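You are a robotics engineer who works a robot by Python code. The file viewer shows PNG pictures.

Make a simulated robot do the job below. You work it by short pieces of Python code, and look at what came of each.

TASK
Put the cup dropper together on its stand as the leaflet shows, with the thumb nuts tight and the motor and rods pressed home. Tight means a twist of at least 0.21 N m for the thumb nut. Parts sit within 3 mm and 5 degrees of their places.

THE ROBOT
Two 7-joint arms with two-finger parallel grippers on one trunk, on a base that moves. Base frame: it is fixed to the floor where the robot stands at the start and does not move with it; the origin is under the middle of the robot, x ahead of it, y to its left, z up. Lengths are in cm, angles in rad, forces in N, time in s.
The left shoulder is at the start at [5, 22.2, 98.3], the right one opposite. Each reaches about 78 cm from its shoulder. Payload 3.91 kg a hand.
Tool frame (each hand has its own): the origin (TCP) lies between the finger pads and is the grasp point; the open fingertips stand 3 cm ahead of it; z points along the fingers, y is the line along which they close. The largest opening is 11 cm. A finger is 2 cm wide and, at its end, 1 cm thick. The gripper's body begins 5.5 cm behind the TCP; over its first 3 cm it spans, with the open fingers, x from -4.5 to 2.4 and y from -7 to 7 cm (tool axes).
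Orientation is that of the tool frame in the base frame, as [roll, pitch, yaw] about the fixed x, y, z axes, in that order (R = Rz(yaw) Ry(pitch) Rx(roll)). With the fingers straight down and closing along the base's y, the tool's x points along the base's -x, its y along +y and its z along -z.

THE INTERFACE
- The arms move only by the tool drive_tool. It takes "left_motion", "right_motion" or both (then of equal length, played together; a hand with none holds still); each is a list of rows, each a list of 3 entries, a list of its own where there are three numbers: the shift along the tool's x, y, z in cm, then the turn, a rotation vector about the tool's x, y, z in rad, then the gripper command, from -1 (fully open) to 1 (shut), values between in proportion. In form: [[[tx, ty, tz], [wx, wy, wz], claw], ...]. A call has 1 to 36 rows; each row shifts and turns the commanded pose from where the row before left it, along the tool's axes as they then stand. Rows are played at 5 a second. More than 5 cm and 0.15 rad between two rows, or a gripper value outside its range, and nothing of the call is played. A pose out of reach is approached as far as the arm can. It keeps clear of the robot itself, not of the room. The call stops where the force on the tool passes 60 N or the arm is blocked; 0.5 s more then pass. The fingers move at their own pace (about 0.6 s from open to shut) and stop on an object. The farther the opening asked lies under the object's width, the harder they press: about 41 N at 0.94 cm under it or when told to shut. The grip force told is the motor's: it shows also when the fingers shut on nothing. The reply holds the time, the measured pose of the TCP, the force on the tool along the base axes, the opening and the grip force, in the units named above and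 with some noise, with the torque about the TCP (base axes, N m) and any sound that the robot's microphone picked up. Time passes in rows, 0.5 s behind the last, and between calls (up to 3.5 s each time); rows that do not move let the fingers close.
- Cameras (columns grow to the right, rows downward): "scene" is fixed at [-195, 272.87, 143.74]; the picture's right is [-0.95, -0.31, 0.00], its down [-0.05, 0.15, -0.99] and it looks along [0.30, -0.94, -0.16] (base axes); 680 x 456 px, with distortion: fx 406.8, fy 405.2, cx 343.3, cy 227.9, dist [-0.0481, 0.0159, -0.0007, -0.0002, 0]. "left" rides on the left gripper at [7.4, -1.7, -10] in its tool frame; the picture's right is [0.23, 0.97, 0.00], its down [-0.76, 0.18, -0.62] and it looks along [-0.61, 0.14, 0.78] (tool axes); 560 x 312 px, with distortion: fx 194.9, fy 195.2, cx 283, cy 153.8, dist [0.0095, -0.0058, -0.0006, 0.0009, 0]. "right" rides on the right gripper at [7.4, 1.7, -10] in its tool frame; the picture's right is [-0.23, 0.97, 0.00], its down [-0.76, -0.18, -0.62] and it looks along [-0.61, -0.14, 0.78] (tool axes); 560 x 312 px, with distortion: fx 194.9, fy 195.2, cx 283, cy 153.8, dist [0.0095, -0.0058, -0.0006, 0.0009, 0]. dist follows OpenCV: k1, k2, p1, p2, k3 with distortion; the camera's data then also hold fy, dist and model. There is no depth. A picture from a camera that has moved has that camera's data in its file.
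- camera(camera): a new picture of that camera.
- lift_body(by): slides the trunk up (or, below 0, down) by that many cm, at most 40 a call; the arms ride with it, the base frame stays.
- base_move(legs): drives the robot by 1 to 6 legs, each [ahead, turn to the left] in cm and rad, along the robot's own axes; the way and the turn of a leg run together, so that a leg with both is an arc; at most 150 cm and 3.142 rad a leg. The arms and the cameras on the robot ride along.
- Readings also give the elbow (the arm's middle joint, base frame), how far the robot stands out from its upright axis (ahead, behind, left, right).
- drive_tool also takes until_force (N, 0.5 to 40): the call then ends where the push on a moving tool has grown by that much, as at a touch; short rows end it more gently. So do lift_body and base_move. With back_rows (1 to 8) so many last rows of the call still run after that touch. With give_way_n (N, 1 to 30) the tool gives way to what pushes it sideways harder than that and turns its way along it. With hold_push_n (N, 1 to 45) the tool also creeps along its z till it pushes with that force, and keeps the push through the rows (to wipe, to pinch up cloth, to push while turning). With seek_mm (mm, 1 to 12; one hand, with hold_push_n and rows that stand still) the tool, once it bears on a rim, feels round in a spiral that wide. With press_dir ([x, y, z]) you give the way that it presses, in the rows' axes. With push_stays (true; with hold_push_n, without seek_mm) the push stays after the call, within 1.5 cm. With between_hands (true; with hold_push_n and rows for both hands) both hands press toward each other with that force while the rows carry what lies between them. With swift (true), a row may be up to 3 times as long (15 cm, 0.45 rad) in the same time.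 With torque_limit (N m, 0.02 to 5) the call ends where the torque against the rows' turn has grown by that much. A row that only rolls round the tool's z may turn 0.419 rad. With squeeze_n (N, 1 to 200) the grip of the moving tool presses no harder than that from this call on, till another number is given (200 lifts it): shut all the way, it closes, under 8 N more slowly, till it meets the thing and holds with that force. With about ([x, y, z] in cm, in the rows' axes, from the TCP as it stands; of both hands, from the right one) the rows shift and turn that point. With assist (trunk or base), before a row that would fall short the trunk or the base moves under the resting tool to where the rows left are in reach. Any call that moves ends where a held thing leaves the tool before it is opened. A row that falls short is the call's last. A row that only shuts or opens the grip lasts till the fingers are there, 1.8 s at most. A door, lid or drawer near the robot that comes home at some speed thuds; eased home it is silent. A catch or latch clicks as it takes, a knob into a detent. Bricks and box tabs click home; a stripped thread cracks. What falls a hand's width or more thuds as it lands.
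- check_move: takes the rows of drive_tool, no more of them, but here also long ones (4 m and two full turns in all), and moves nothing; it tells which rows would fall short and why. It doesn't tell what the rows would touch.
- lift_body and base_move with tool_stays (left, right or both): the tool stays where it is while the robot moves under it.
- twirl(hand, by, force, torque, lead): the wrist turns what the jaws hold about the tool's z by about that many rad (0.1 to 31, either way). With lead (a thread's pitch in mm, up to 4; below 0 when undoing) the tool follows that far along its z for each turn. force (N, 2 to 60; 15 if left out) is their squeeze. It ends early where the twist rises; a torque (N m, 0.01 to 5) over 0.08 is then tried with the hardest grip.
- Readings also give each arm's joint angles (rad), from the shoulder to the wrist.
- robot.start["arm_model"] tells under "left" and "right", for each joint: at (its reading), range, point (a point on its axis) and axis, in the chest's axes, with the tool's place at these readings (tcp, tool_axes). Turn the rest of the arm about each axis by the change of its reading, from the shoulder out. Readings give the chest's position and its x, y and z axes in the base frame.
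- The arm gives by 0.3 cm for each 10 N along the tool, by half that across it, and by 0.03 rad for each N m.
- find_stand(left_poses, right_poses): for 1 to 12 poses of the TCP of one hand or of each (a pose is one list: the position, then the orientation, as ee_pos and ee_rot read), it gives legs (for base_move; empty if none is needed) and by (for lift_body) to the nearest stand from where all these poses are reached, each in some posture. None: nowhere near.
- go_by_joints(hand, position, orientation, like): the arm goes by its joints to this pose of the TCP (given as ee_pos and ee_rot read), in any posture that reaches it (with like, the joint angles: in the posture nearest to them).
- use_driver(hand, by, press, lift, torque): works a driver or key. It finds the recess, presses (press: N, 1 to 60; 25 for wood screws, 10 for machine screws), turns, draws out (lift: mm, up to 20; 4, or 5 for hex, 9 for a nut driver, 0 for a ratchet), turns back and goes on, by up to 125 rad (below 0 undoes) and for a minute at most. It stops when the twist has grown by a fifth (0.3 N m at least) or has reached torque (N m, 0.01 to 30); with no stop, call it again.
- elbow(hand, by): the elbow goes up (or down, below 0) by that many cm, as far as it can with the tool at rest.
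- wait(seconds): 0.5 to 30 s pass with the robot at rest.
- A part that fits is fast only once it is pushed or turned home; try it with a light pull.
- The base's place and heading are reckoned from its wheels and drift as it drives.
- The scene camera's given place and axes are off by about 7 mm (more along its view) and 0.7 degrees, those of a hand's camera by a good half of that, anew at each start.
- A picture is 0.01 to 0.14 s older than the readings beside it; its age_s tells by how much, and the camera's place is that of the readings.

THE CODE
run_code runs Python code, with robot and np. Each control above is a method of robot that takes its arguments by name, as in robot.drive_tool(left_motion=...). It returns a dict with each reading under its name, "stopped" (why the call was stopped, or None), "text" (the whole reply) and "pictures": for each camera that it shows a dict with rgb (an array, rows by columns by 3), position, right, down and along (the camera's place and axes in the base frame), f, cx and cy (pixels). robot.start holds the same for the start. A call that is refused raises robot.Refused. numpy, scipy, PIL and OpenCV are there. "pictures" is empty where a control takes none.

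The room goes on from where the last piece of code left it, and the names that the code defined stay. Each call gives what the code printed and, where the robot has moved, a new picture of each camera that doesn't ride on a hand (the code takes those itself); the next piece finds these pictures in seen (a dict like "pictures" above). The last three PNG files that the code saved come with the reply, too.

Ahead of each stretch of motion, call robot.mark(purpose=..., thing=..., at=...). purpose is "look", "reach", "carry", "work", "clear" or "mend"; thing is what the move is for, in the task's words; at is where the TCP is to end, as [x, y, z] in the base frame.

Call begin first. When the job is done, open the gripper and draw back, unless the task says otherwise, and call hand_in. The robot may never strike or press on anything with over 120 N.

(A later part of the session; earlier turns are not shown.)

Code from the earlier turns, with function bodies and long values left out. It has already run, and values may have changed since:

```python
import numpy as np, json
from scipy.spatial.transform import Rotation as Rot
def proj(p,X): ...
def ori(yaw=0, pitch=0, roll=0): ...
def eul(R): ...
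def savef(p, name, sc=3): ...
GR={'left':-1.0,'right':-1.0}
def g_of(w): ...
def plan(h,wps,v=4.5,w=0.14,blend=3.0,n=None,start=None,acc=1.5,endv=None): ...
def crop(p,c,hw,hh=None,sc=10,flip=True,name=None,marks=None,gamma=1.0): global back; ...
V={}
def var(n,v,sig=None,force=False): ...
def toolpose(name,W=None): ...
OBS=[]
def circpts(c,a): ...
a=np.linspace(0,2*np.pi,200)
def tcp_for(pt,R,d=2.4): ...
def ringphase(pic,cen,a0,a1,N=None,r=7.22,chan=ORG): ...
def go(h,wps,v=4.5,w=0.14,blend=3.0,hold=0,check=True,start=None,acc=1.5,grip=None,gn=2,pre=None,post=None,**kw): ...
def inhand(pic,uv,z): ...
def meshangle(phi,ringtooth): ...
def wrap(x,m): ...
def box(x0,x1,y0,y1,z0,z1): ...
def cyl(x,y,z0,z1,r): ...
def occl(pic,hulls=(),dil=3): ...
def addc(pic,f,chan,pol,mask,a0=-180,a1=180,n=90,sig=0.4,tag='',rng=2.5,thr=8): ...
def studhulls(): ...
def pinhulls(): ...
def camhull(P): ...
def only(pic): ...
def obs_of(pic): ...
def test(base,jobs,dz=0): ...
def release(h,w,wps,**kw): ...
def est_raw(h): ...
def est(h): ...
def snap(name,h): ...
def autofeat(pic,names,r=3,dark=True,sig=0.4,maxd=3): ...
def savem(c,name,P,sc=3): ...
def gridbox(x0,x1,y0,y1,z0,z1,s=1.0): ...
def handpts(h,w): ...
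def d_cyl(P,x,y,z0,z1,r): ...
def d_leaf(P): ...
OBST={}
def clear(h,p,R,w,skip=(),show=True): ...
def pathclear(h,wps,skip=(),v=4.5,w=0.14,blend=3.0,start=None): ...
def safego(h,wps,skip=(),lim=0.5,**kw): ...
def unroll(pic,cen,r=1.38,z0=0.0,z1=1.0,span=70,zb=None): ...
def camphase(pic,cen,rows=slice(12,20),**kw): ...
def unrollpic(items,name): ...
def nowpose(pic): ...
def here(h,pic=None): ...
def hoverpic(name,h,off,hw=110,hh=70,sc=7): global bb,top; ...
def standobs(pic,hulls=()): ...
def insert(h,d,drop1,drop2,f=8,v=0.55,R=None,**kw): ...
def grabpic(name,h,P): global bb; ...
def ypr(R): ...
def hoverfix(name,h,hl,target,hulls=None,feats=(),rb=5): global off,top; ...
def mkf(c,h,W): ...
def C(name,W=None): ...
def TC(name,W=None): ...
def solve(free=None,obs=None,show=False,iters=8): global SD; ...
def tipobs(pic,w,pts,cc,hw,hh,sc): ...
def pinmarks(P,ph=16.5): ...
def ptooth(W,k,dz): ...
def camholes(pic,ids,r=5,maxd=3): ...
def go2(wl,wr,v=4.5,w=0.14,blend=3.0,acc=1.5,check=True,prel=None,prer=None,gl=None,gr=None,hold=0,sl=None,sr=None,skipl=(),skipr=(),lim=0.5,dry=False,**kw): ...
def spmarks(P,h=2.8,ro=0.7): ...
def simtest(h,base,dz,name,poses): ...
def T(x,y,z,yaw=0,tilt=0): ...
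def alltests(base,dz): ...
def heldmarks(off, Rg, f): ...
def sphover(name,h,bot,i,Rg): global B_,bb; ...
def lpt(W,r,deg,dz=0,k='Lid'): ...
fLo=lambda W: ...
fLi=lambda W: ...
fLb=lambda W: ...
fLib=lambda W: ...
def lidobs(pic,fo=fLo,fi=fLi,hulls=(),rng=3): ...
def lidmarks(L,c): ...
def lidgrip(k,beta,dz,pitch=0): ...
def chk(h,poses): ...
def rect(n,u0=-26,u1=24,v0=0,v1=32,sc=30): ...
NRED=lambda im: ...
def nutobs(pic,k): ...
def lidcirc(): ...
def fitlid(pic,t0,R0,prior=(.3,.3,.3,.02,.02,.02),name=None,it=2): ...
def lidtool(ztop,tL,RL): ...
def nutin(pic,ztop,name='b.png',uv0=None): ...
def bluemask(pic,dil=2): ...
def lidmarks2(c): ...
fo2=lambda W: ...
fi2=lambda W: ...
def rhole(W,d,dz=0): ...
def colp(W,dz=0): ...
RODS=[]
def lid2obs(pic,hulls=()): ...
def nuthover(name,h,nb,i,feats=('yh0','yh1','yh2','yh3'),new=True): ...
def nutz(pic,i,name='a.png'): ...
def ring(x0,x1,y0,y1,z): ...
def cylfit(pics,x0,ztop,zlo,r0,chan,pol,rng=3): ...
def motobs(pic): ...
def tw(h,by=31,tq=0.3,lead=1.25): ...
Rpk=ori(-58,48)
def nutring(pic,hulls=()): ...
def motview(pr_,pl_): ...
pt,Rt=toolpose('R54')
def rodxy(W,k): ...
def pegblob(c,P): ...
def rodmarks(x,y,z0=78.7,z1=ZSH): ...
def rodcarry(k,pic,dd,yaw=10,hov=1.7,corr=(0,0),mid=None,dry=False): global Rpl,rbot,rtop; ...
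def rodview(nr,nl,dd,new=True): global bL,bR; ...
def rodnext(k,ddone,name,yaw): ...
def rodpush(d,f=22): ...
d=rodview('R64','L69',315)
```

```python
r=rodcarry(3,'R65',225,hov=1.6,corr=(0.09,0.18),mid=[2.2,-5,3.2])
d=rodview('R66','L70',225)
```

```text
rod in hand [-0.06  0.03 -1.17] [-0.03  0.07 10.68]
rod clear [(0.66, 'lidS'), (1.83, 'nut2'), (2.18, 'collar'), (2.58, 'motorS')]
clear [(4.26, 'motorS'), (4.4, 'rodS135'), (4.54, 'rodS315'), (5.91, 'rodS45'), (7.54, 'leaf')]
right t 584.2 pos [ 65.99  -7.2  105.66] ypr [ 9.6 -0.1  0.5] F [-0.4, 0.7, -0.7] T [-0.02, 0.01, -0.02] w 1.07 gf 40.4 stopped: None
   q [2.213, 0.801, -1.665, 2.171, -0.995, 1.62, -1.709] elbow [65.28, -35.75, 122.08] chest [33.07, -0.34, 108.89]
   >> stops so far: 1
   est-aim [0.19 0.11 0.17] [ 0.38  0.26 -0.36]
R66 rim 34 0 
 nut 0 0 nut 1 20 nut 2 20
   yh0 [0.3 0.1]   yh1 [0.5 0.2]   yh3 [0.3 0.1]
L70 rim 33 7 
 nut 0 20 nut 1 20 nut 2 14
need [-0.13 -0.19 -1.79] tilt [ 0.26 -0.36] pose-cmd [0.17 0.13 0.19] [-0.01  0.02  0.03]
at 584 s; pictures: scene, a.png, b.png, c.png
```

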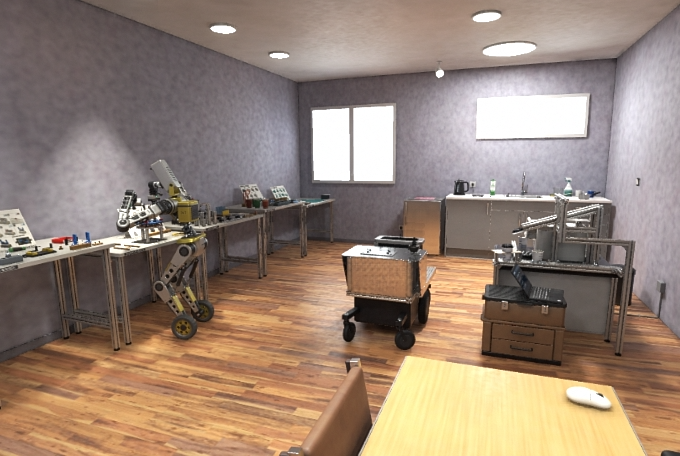

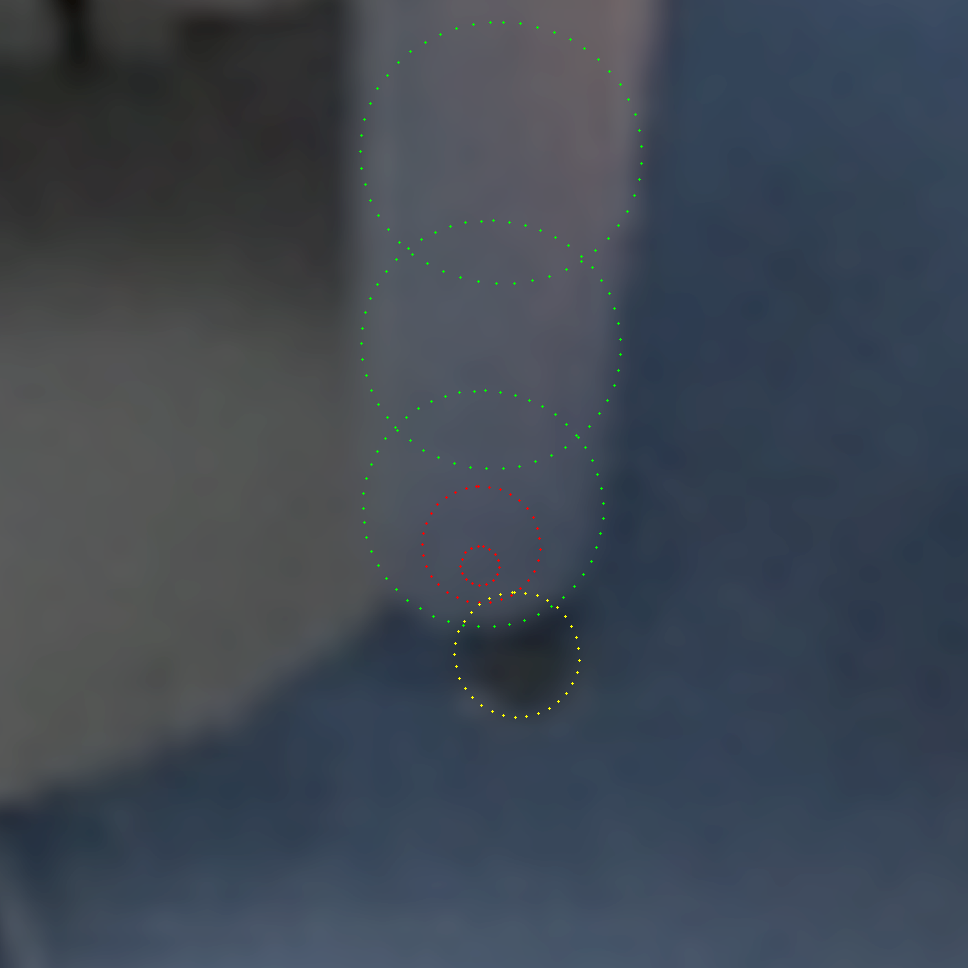

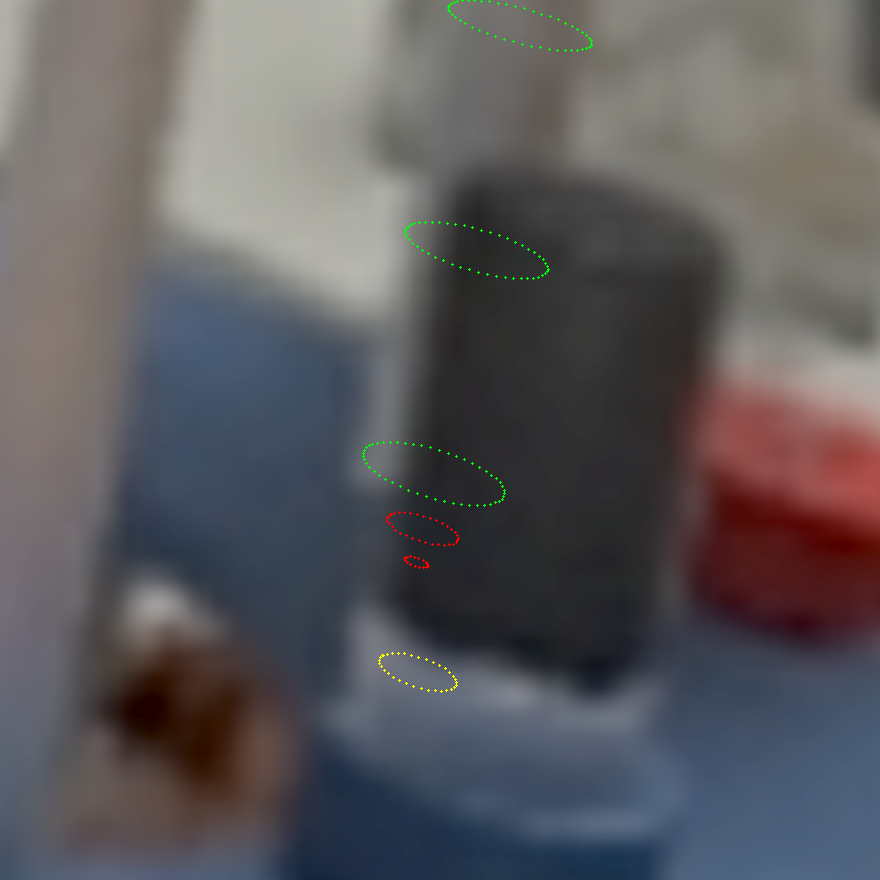

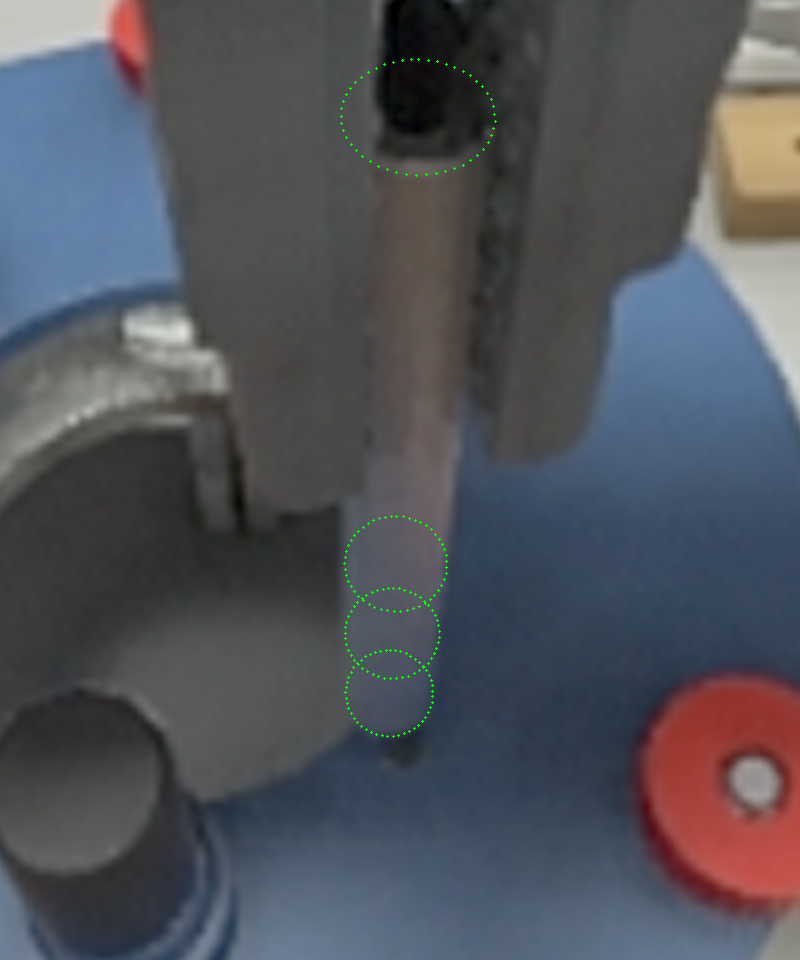

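```python
r=rodpush(np.array([-0.07,-0.14,d[2]]))
d=rodview('R67','L71',225)
```

```text
right t 586.2 pos [ 65.96  -7.3  104.8 ] ypr [9.5 0.3 0.4] F [0.3, 0.2, 2.4] T [0.04, -0.11, 0.0] w 1.07 gf 40.7 stopped: stopped in row 8 (right hand): the force on the tool changed by as much as was asked; the commanded pose now lies on the row's line, as far along as the tool got
   q [2.189, 0.812, -1.665, 2.192, -1.023, 1.609, -1.702] elbow [65.24, -36.3, 121.62] chest [33.06, -0.32, 108.86]
   >> stops so far: 1
   >> stopped in row 8 (right hand): the force on the tool changed by as much as was asked; the commanded pose now lies on the row's line, as far along as the tool got
   est-aim [ 0.19 -0.02  2.2 ] [ 0.03 -0.34 -0.04]
R67 rim 34 0 
 nut 0 0 nut 1 20 nut 2 20
   yh0 [0.1 0.3]   yh1 [0.5 0.4]   yh3 [0.1 0.2]
L71 rim 32 6 
 nut 0 20 nut 1 20 nut 2 14
need [-0.26 -0.08 -0.93] tilt [-0.06 -0.42] pose-cmd None [-0.05  0.05  0.06]
at 586 s; pictures: scene, a.png, b.png, c.png
```

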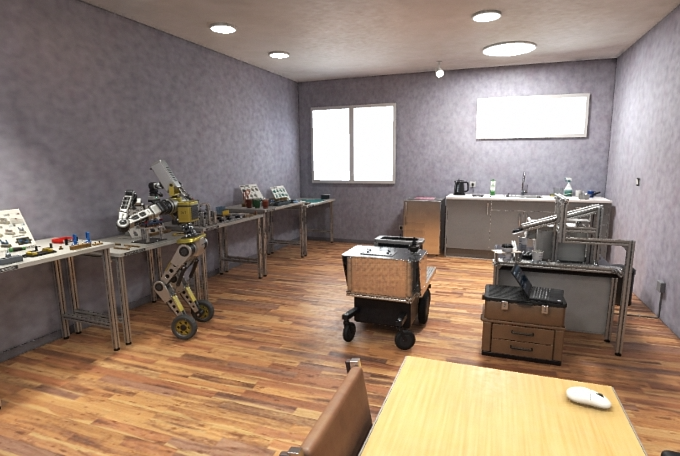

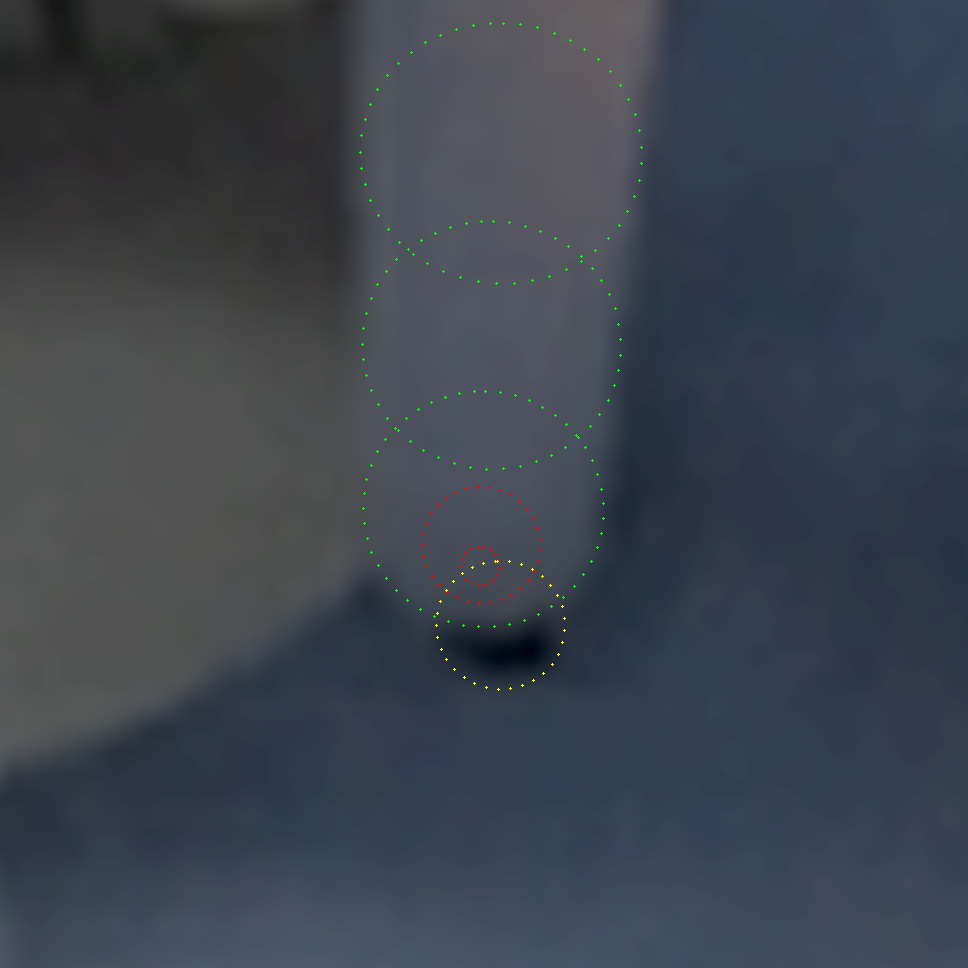

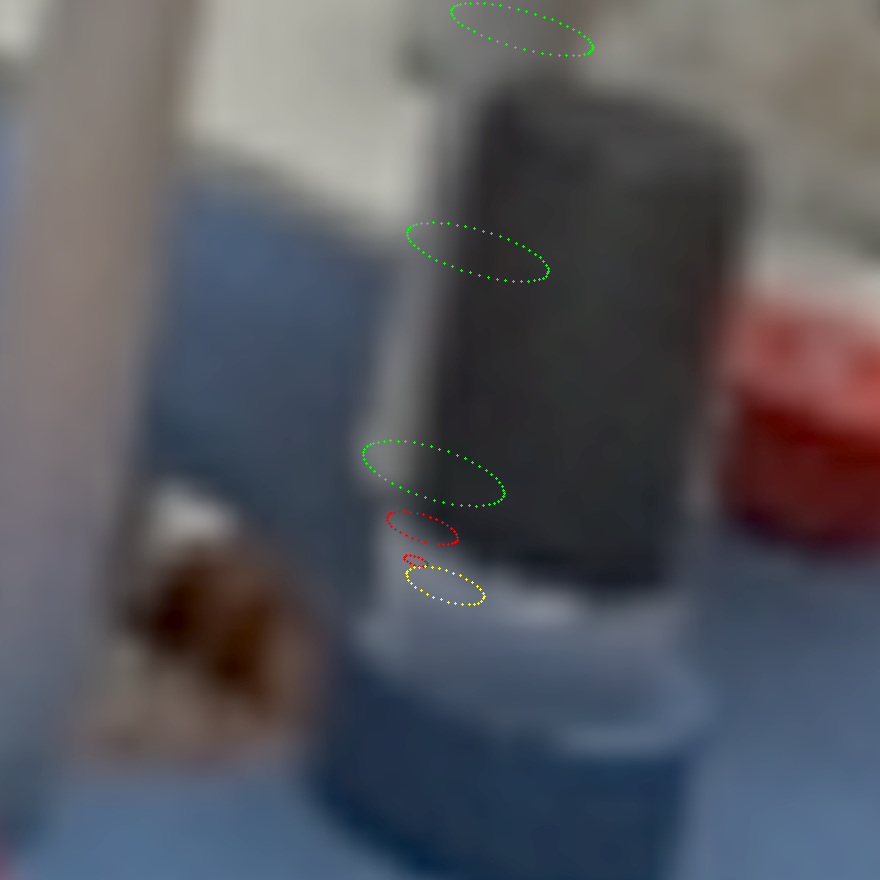

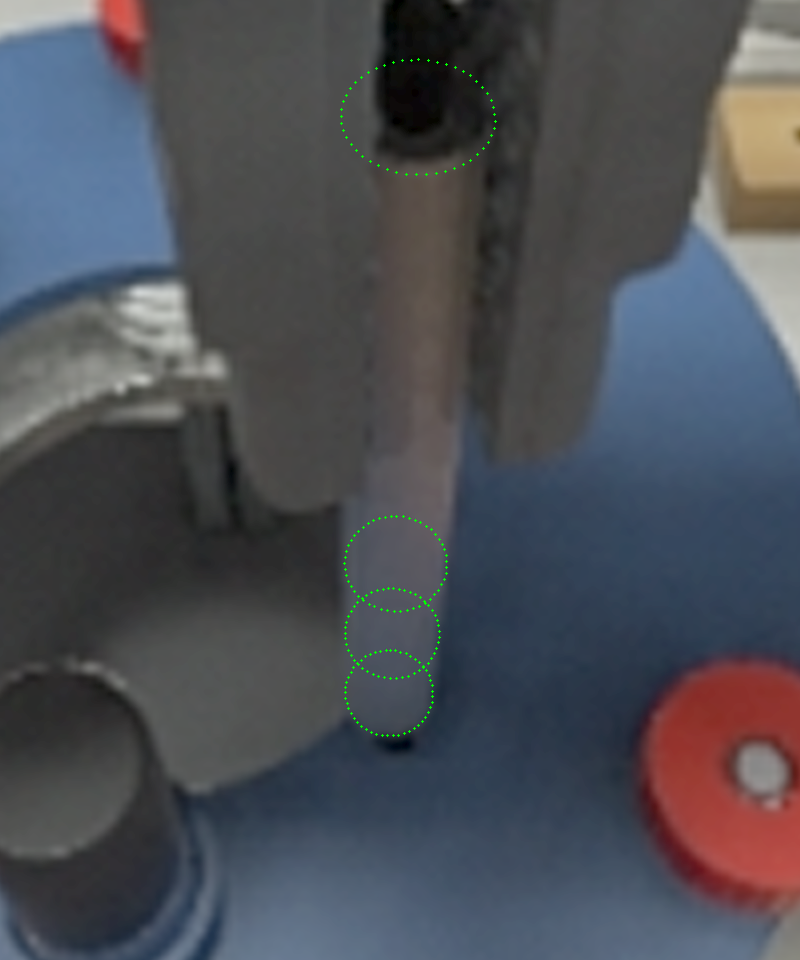

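```python
pr,Rr=est('right')
robot.mark(purpose='mend',thing='last rod: off the rim and over its hole',at=[float(x) for x in pr+[-0.2,-0.07,0.25]])
r=go('right',[(pr+[-0.16,-0.07,0.3],Rr,1)],v=0.2,acc=0.5,start=(pr,Rr),hold=1)
d=rodview('R68','L72',225)
```

```text
right t 587.4 pos [ 65.69  -7.29 105.07] ypr [9.5 0.1 0.2] F [-0.1, 0.4, 0.0] T [-0.03, -0.03, 0.0] w 1.07 gf 40.5 stopped: None
   q [2.196, 0.813, -1.658, 2.194, -1.011, 1.618, -1.698] elbow [65.26, -36.19, 121.27] chest [33.08, -0.33, 108.88]
   >> stops so far: 1
   est-aim [-0.16 -0.    0.04] [-0.19  0.17 -0.03]
R68 rim 36 0 
 nut 0 0 nut 1 20 nut 2 20
   yh0 [-0.3 -0.1]   yh1 [-0.4 -0. ]   yh2 [-0.1 -0.3]   yh3 [-0.4 -0. ]
L72 rim 33 6 
 nut 0 20 nut 1 20 nut 2 15
need [ 0.03  0.04 -1.22] tilt [ 0.07 -0.26] pose-cmd [-0.16  0.03  0.06] [0.   0.03 0.02]
at 587 s; pictures: scene, a.png, b.png, c.png
```

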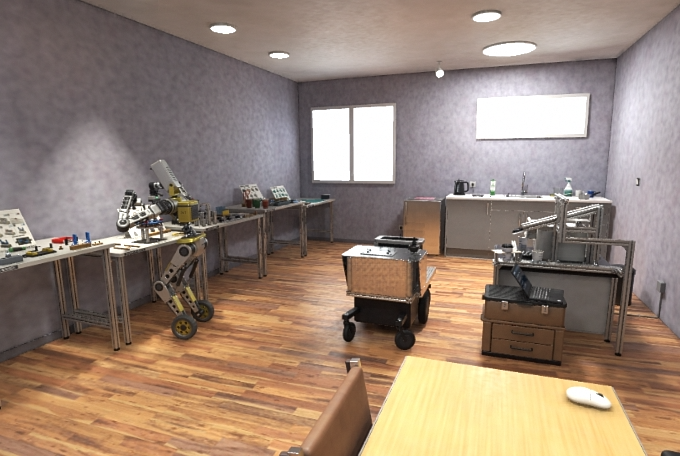

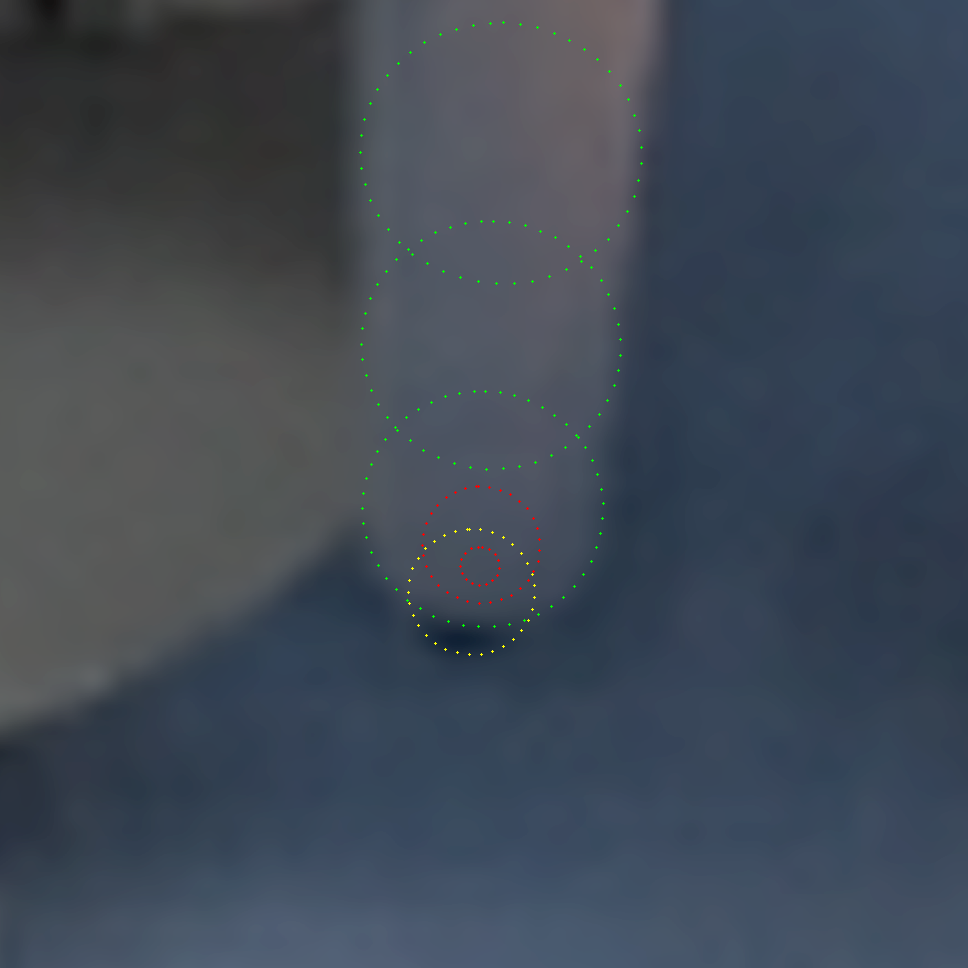

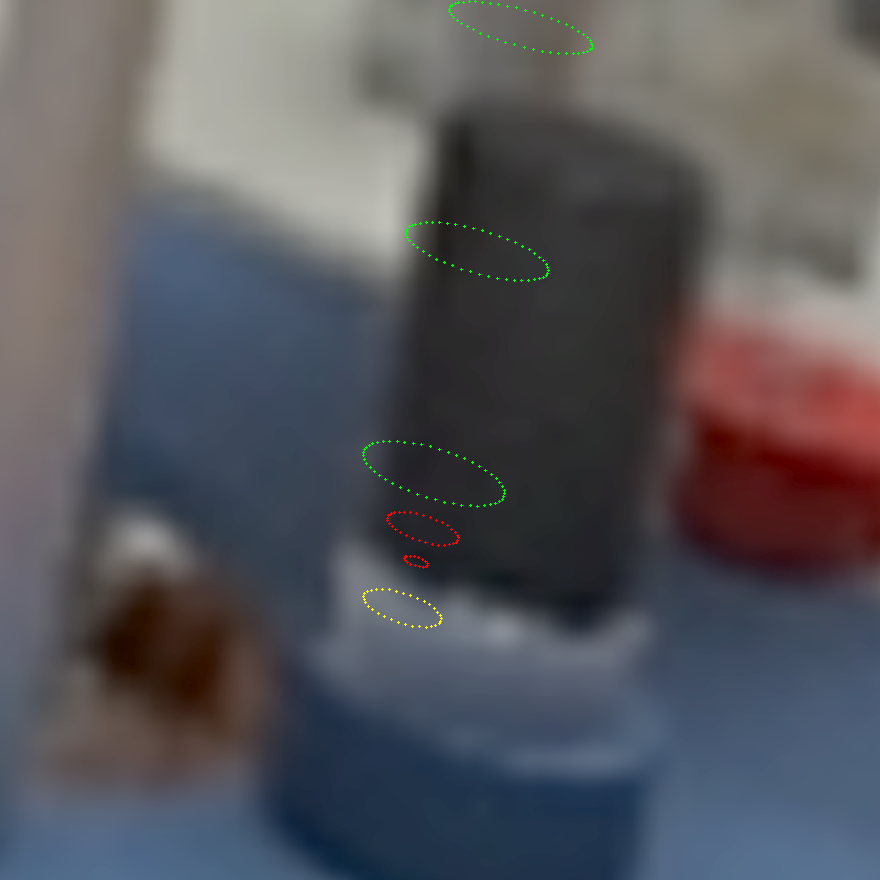

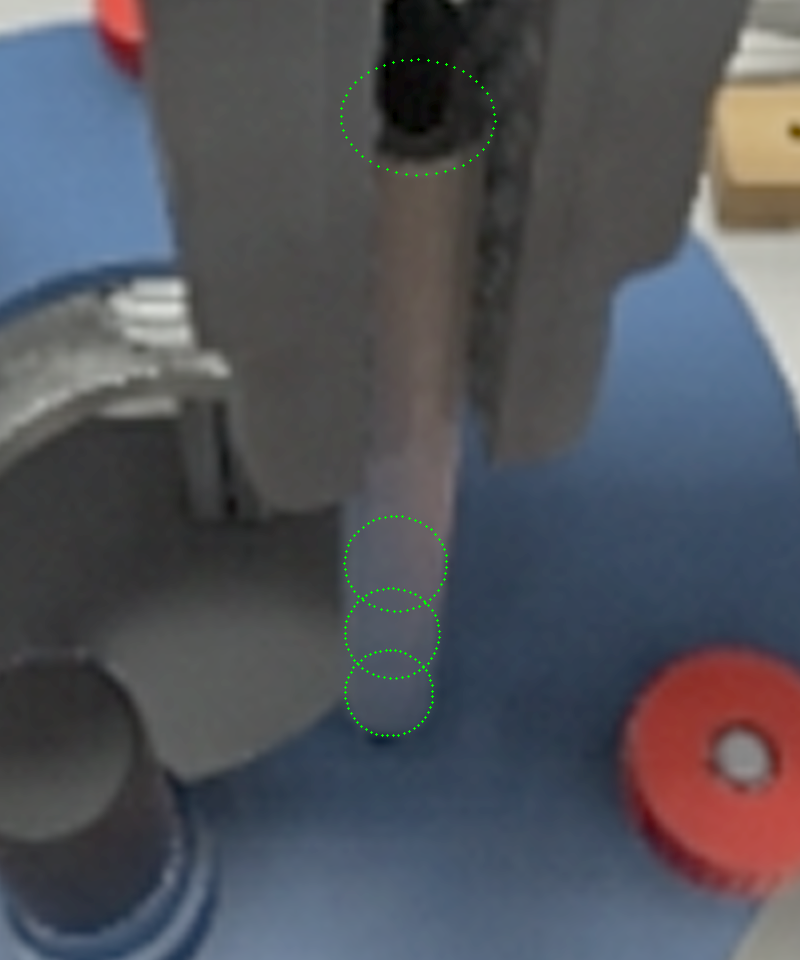

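```python
robot.mark(purpose='work',thing='last rod: press home in the lid',at=[float(x) for x in est('right')[0]+d])
r=insert('right',(-0.02,0.03),0.15,-d[2]+1.3,f=22,v=0.33)
d=rodview('R69','L73',225)
```

```text
right t 589.6 pos [ 65.83  -7.37 103.97] ypr [9.5 0.3 0.2] F [-0.9, -1.2, 0.0] T [-0.03, -0.08, -0.02] w 1.07 gf 41.5 stopped: stopped in row 8 (right hand): the force on the tool changed by as much as was asked; the commanded pose now lies on the row's line, as far along as the tool got
   q [2.168, 0.815, -1.662, 2.215, -1.044, 1.602, -1.682] elbow [65.74, -36.26, 121.11] chest [33.06, -0.32, 108.86]
   >> heard: snap
   >> stops so far: 1
   >> stopped in row 8 (right hand): the force on the tool changed by as much as was asked; the commanded pose now lies on the row's line, as far along as the tool got
   est-aim [0.03 0.09 1.37] [-0.04 -0.24 -0.03]
R69 rim 33 0 
 nut 0 0 nut 1 20 nut 2 20
   yh0 [ 0.4 -0.2]   yh1 [ 0.6 -0.2]   yh2 [ 1.1 -0.9]   yh3 [ 0.2 -0.2]
L73 rim 33 6 
 nut 0 20 nut 1 20 nut 2 15
need [-0.02 -0.01 -0.11] tilt [-0.16 -0.14] pose-cmd None [-0.01 -0.01  0.06]
at 590 s; pictures: scene, a.png, b.png, c.png
```

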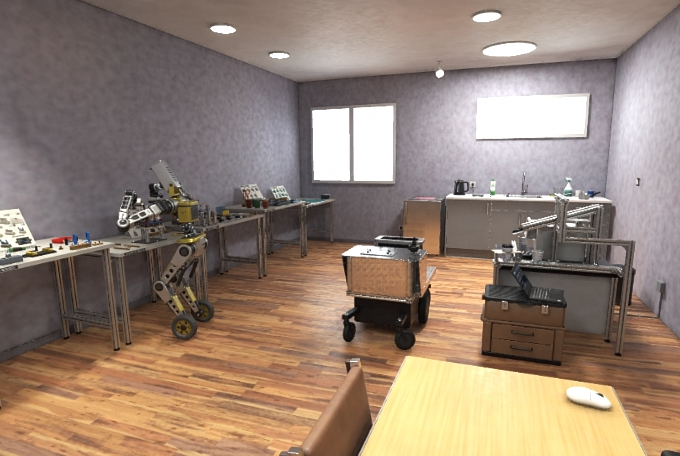

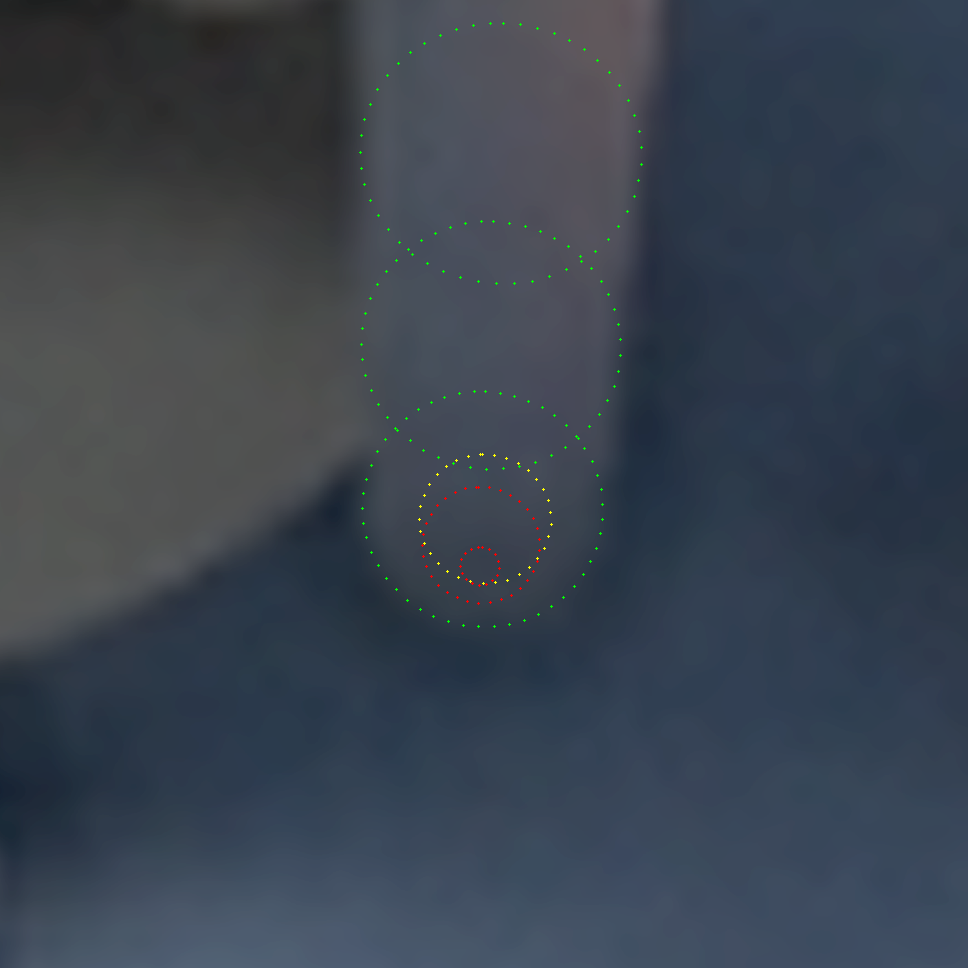

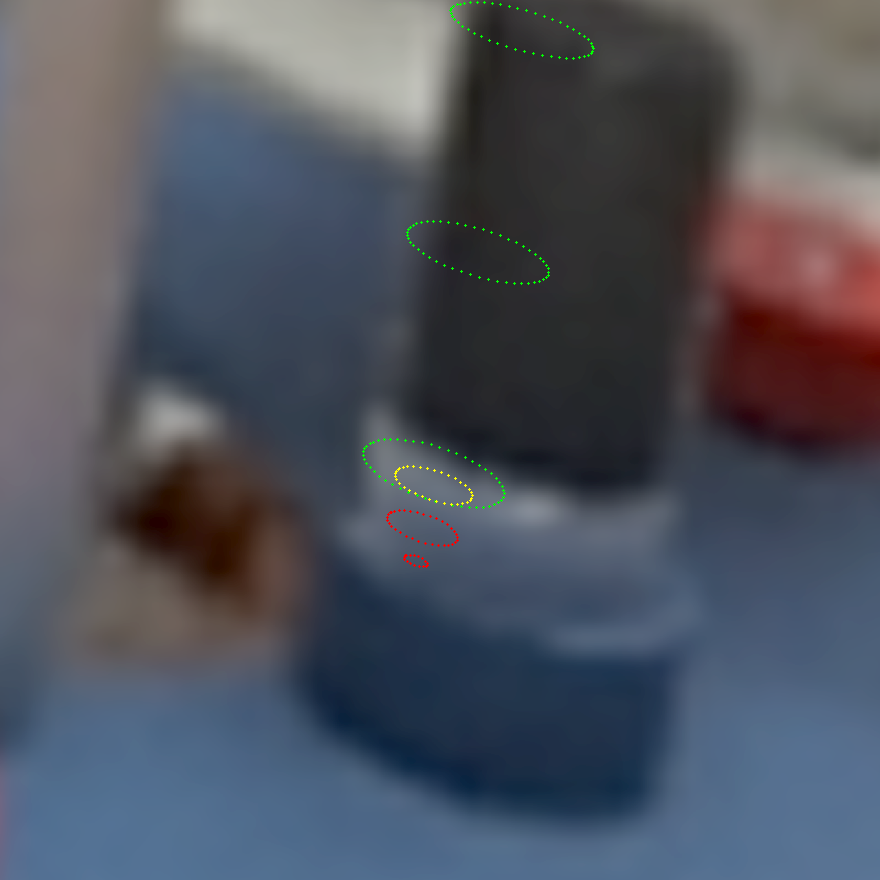

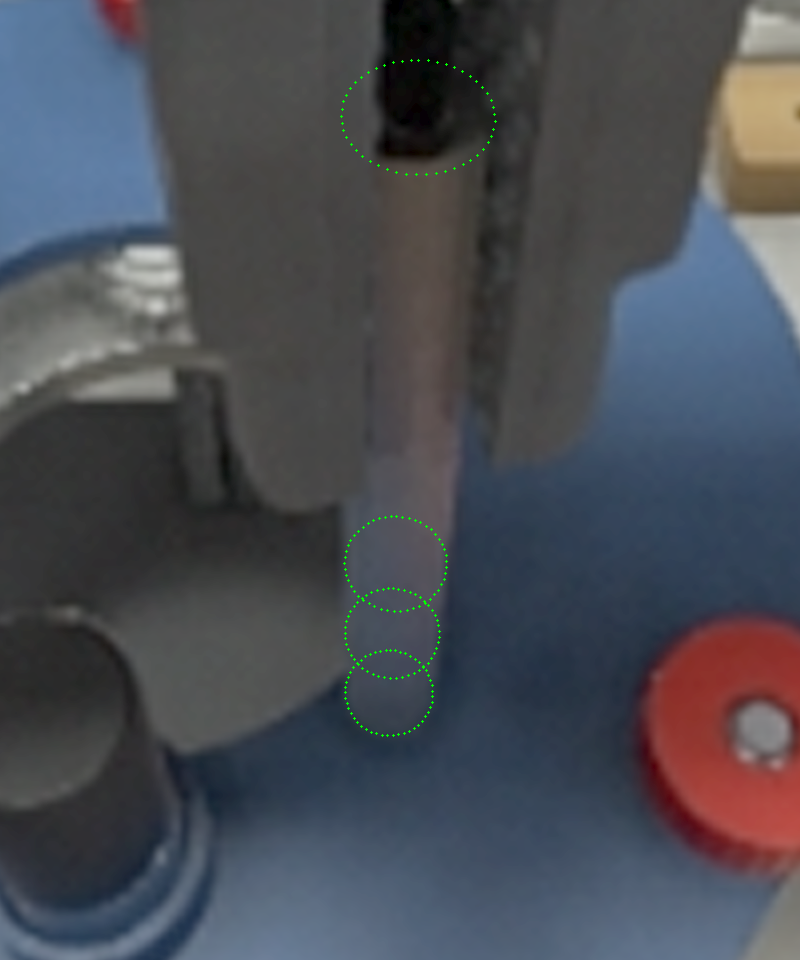

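```python
YEL=[0.5,0.5,-1]
cy=np.mean([V['yh%d'%i] for i in range(4)],0); an=np.arctan2(*(V['yh0']-cy)[1::-1]); print(cy,np.degrees(an),[round(np.linalg.norm(V['yh%d'%i]-cy),2) for i in range(4)])
var('Y',[*cy,an],[1,1,.3,.1]); var('Ryo',[6.5],[.5]); var('Ryi',[4.3],[.5])
def yh(W,i): Y=W['Y']; t=Y[3]+i*np.pi/2; return np.array([Y[0]+W['rrod'][0]*np.cos(t),Y[1]+W['rrod'][0]*np.sin(t),Y[2]])
for i in range(4): OBS.append(dict(k='g',pic=None,tool=False,f=lambda W,cam,i=i:(yh(W,i)-W['yh%d'%i])/0.03,sig=1,tag='yeltie'))
fYo=lambda W:[*W['Y'][:3],W['Ryo'][0]]; fYi=lambda W:[*W['Y'][:3],W['Ryi'][0]]
def yelobs(pic,rng=4):
    c=C(pic); m=occl(pic); L=V['Y']; cp=c['position']; dd=np.hypot(cp[0]-L[0],cp[1]-L[1]); a0=np.degrees(np.arctan2(cp[1]-L[1],cp[0]-L[0])); hw=np.degrees(np.arccos(min(1,6.5/dd))); hi=np.degrees(np.arccos(min(1,4.3/dd)))
    n1=len(addc(pic,fYo,YEL,-1,m,a0+hw+3,a0+360-hw-3,n=60,tag='yout',thr=15,rng=rng)); n2=len(addc(pic,fYi,YEL,1,m,a0-hi+5,a0+hi-5,n=30,tag='yin',thr=15,rng=rng)) if hi>10 else 0; print(pic,n1,n2,end=' | ')
for pic in('R44','R52','R49','R41','R39','R60','R66'): yelobs(pic)
solve(); print(); print(np.round(V['Y'],3),np.degrees(V['Y'][3]),V['Ryo'],V['Ryi'],V['zt'])
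def yelmarks(c,th=0.5):
    Y=V['Y']; return [proj(c,np.vstack([circpts(fYo(V),a),circpts(fYi(V),a)]+[circpts([*yh(V,i),.35],a[::8]) for i in range(4)])),(proj(c,np.vstack([circpts([Y[0],Y[1],Y[2]-th,r_],a) for r_ in(V['Ryo'][0],V['Ryi'][0])])),(255,0,0))]
c=C('R41'); crop(c,(75,65),75,65,sc=8,name='a.png',marks=yelmarks(c),gamma=0.8)
c=C('R52'); crop(c,proj(c,V['Y'][:3]),48,42,sc=12,name='b.png',marks=yelmarks(c),gamma=0.8)
```

```text
[ 67.80082313 -37.52852732  76.67736142] 117.21884033092152 [np.float64(5.3), np.float64(5.29), np.float64(5.29), np.float64(5.3)]
R44 43 23 | R52 60 29 | R49 36 27 | R41 23 13 | R39 42 23 | R60 60 29 | R66 60 30 | 
[ 67.796 -37.502  76.696   2.047] 117.30936597033656 [6.56986717] [4.59426257] [76.16219689]
at 590 s; pictures: a.png, b.png
```

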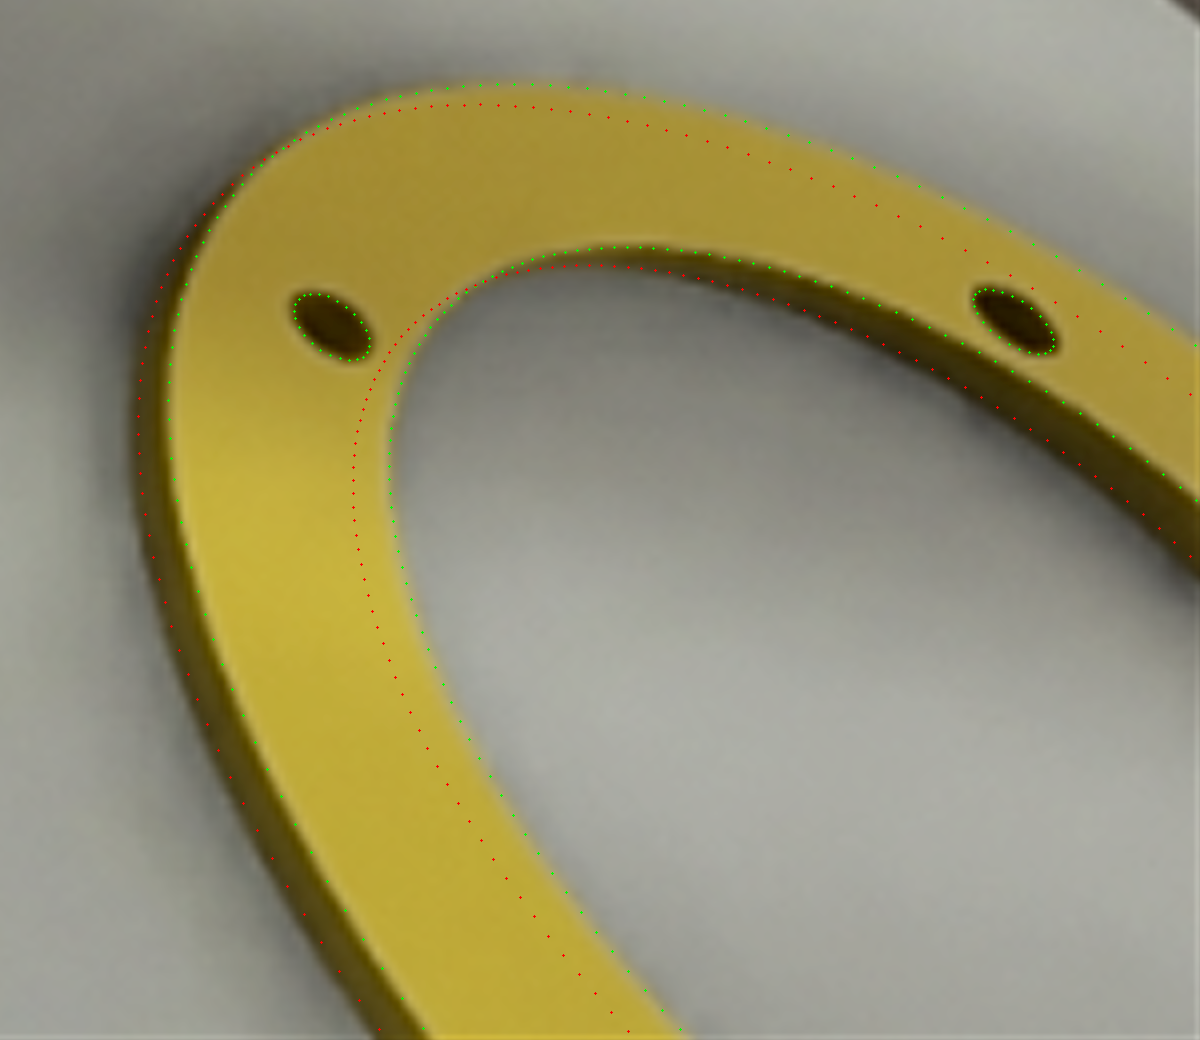

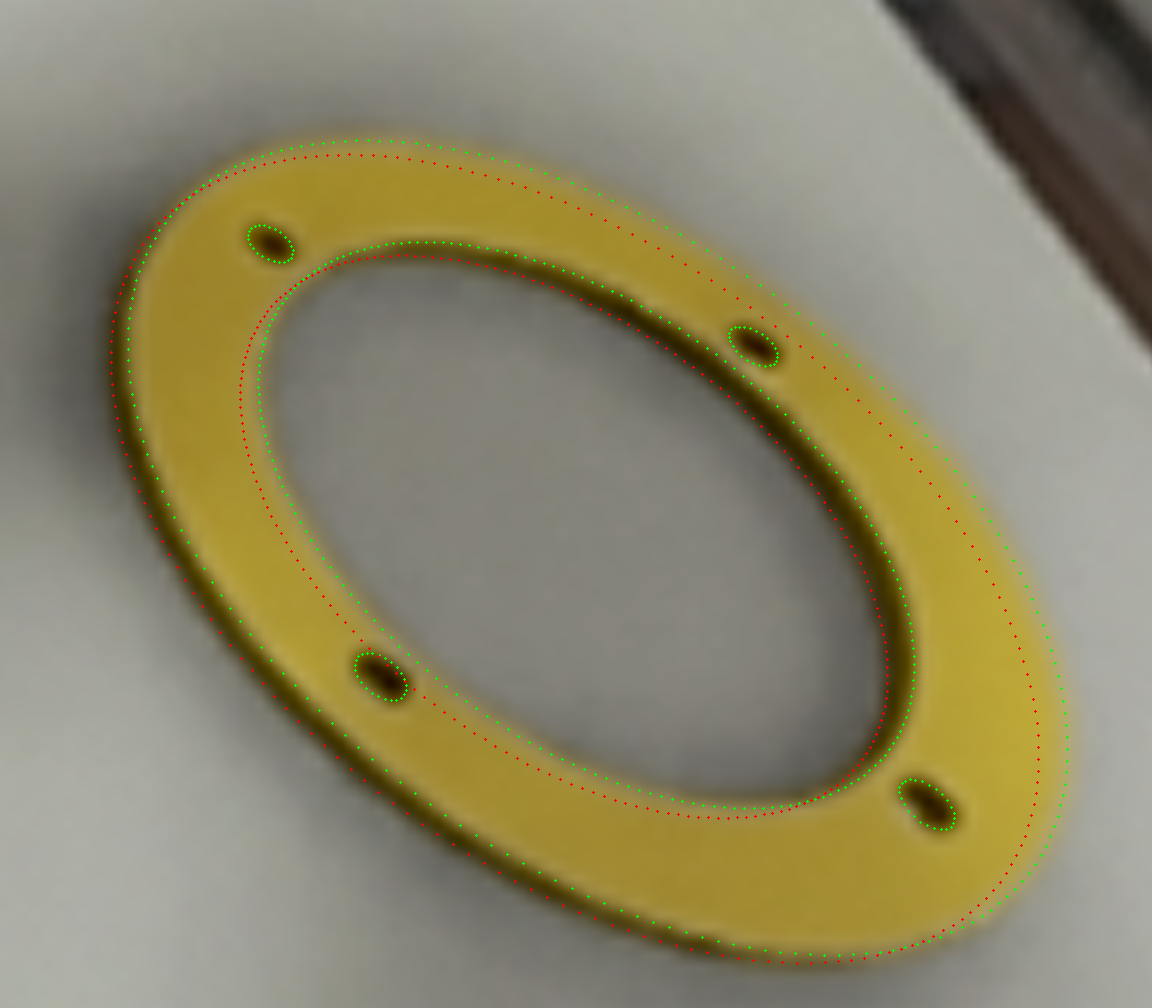

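```python
RODS.append(225); h=rhole(V,225); OBST['rodS225']=(h[0],h[1],93,106.6,0.6)
def yelgrip(ztip):
    Y=V['Y']; an=np.degrees(Y[3])+135; R=ori(an-270,0); return tcp_for([Y[0]+5.53*np.cos(np.radians(an)),Y[1]+5.53*np.sin(np.radians(an)),ztip],R,2.9),R
g,Ry=yelgrip(77.3); pr,Rr=est('right'); o=g_of(3.2); o4=g_of(4.2)
wr=[(pr+[0,0,7.2],Rr,o),(np.array([66,-19,pr[2]+7]),ori(0,0),o4),(g+[0,3,16],Ry,o4),(g+[0,0,6],Ry,o4),(g,Ry,o4)]
print(np.round(g,2),np.round(ypr(Ry),1))
robot.mark(purpose='reach',thing='yellow ring (letting go of the last rod)',at=[float(x) for x in g])
GR['right']=o
r=safego('right',wr,v=4.0,blend=2.5,acc=3,hold=1,pre=[[[0,0,0],[0,0,0],o]]*2,start=(pr,Rr))
snap('R70','right'); snap('L74','left'); yelobs('R70',2.5); autofeat('R70',['yh0','yh1','yh2','yh3'],r=6,maxd=3); solve()
c=C('R70'); crop(c,(280,156),280,156,sc=3,name='a.png',marks=yelmarks(c,0.6),gamma=0.8)
pt,Rt=toolpose('R70'); g,Ry=yelgrip(77.3); print(np.round(g-pt,2),np.round(ypr(Rt),2),np.round(ypr(Ry),2),np.round(V['Y'],3))
lid2obs('L74'); nutring('L74'); solve(); c=C('L74'); crop(c,proj(c,V['Lid2'][:3]+[0,0,5.5]),72,66,sc=8,name='b.png',gamma=0.7,marks=[proj(c,np.vstack([circpts([*rhole(V,d_,z),r_],a[::8]) for z,r_ in((0,.6),(12,.6),(13.4,.05)) for d_ in(45,135,225,315)]))])
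```

```text
Traceback (most recent call last):
  File "code160", line 6, in <module>
    wr=[(pr+[0,0,7.2],Rr,o),(np.array([66,-19,pr[2]+7]),ori(0,0),o4),(g+[0,3,16],Ry,o4),(g+[0,0,6],Ry,o4),(g,Ry,o4)]
                                                        ~~~^^^^^
  File "code5", line 18, in ori
    return Rz(yaw)@Ry(-pitch)@Rx(roll)@RD
                   ~~^^^^^^^^
TypeError: 'numpy.ndarray' object is not callable
at 590 s; pictures: none, as the robot has not moved
```

```python
Ry=lambda d:Rot.from_euler('y',d,degrees=True).as_matrix()
print(np.round(ypr(ori(-58,48)),2),np.abs(ori(-58,48)-Rpk).max()); assert np.abs(ori(-58,48)-Rpk).max()<1e-9
g,RY=yelgrip(77.3); pr,Rr=est('right'); o=g_of(3.2); o4=g_of(4.2)
wr=[(pr+[0,0,7.2],Rr,o),(np.array([66,-19,pr[2]+7]),ori(0,0),o4),(g+[0,3,16],RY,o4),(g+[0,0,6],RY,o4),(g,RY,o4)]
print(np.round(g,2),np.round(ypr(RY),1))
robot.mark(purpose='reach',thing='yellow ring (letting go of the last rod)',at=[float(x) for x in g])
GR['right']=o
r=safego('right',wr,v=4.0,blend=2.5,acc=3,hold=1,pre=[[[0,0,0],[0,0,0],o]]*2,start=(pr,Rr))
snap('R70','right'); snap('L74','left'); yelobs('R70',2.5); autofeat('R70',['yh0','yh1','yh2','yh3'],r=6,maxd=3); solve()
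c=C('R70'); crop(c,(280,156),280,156,sc=3,name='a.png',marks=yelmarks(c,0.6),gamma=0.8)
pt,Rt=toolpose('R70'); g,RY=yelgrip(77.3); print(np.round(g-pt,2),np.round(ypr(Rt),2),np.round(ypr(RY),2),np.round(V['Y'],3))
lid2obs('L74'); nutring('L74'); solve(); c=C('L74'); crop(c,proj(c,V['Lid2'][:3]+[0,0,5.5]),72,66,sc=8,name='b.png',gamma=0.7,marks=[proj(c,np.vstack([circpts([*rhole(V,d_,z),r_],a[::8]) for z,r_ in((0,.6),(12,.6),(13.4,.05)) for d_ in(45,135,225,315)]))])
```

```text
[-58.  48.  -0.] 0.0
[ 66.12 -42.77  80.2 ] [-17.7  -0.    0. ]
clear [(0.95, 'rodS225'), (1.5, 'table'), (2.99, 'motorS'), (3.29, 'rodS135'), (4.28, 'rodS315')]
CHECK: right hand would fall short: row 12, 13, 14, 15, 16 (row 12: joint 6 at its end (1 is at the shoulder); short by 2.6 cm and 0.035 rad; another posture of the arm reaches the last pose; with assist the robot looks for a place from which the rows are in reach)
Traceback (most recent call last):
  File "code161", line 9, in <module>
    r=safego('right',wr,v=4.0,blend=2.5,acc=3,hold=1,pre=[[[0,0,0],[0,0,0],o]]*2,start=(pr,Rr))
  File "code44", line 10, in safego
    return go(h,wps,**kw)
  File "code35", line 12, in go
    if not okcheck(c): print('CHECK:',c['text']); raise RuntimeError('unreachable')
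                                                  ^^^^^^^^^^^^^^^^^^^^^^^^^^^^^^^^^
RuntimeError: unreachable
at 590 s; pictures: scene
```

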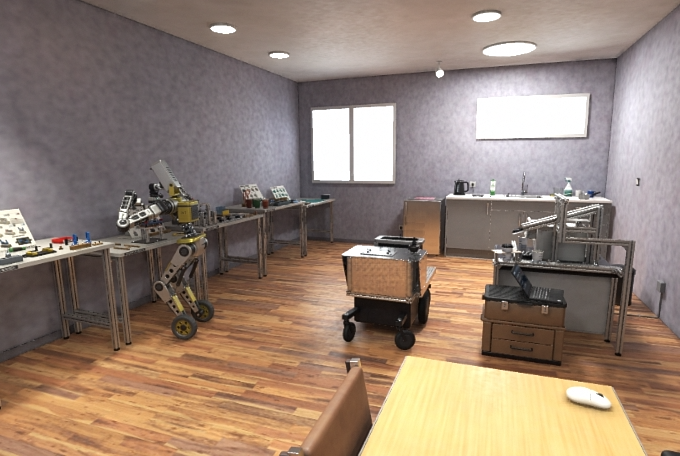

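```python
GR['right']=1
def yelgrip(ztip,beta=135,dyaw=0,k='Y'):
    Y=V['Y']; an=np.degrees(Y[3])+beta; R=ori(np.degrees(Y[3])-135+dyaw,0); return tcp_for([Y[0]+5.53*np.cos(np.radians(an)),Y[1]+5.53*np.sin(np.radians(an)),ztip],R,2.9),R
L2=V['Lid2']
for beta,dyaw in((135,0),(-45,0),(45,-90),(225,-90)):
    g,RY=yelgrip(76.1,beta,dyaw); tY=RY.T@(V['Y'][:3]-g)
    for pyaw in (0,-90):
        Rp=ori(np.degrees(L2[3])+pyaw,0); q=np.array([L2[0],L2[1],105.7])-Rp@tY
        wr=[(pr+[0,0,7.2],Rr,o),(np.array([68,-19,pr[2]+7]),ori(dyaw*0.3,0),o4),(g+[0,3,16],RY,o4),(g+[0,0,6],RY,o4),(g,RY,o4)]
        rows,seq=plan('right',wr,4.0,0.14,2.5,start=(pr,Rr),acc=3); c1=robot.check_move(right_motion=rows)
        t2=chk('right',[(w[0],w[1]) for w in wr]+[(g+[0,0,6],RY),(np.array([q[0],q[1]-14,q[2]+4]),Rp),(q+[0,0,3],Rp),(q,Rp)])
        print(beta,dyaw,pyaw,np.round(g,1),np.round(q,1),len(rows),c1['text'][:150],'||',t2[:150])
```

```text
135 0 0 [ 66.1 -42.8  79. ] [ 69.5  -9.4 108. ] 19 every row is in reach || ok
135 0 -90 [ 66.1 -42.8  79. ] [ 64.3  -3.6 108. ] 19 every row is in reach || ok
-45 0 0 [ 69.5 -32.2  79. ] [ 70.    1.7 108. ] 17 every row is in reach || ok
-45 0 -90 [ 69.5 -32.2  79. ] [ 75.3  -4.1 108. ] 17 every row is in reach || ok
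45 -90 0 [ 62.5 -35.8  79. ] [ 69.5  -9.4 108. ] 24 every row is in reach || ok
45 -90 -90 [ 62.5 -35.8  79. ] [ 64.3  -3.6 108. ] 24 every row is in reach || ok
225 -90 0 [ 73.1 -39.2  79. ] [ 70.    1.7 108. ] 24 every row is in reach || ok
225 -90 -90 [ 73.1 -39.2  79. ] [ 75.3  -4.1 108. ] 24 every row is in reach || ok
at 590 s; pictures: scene
```

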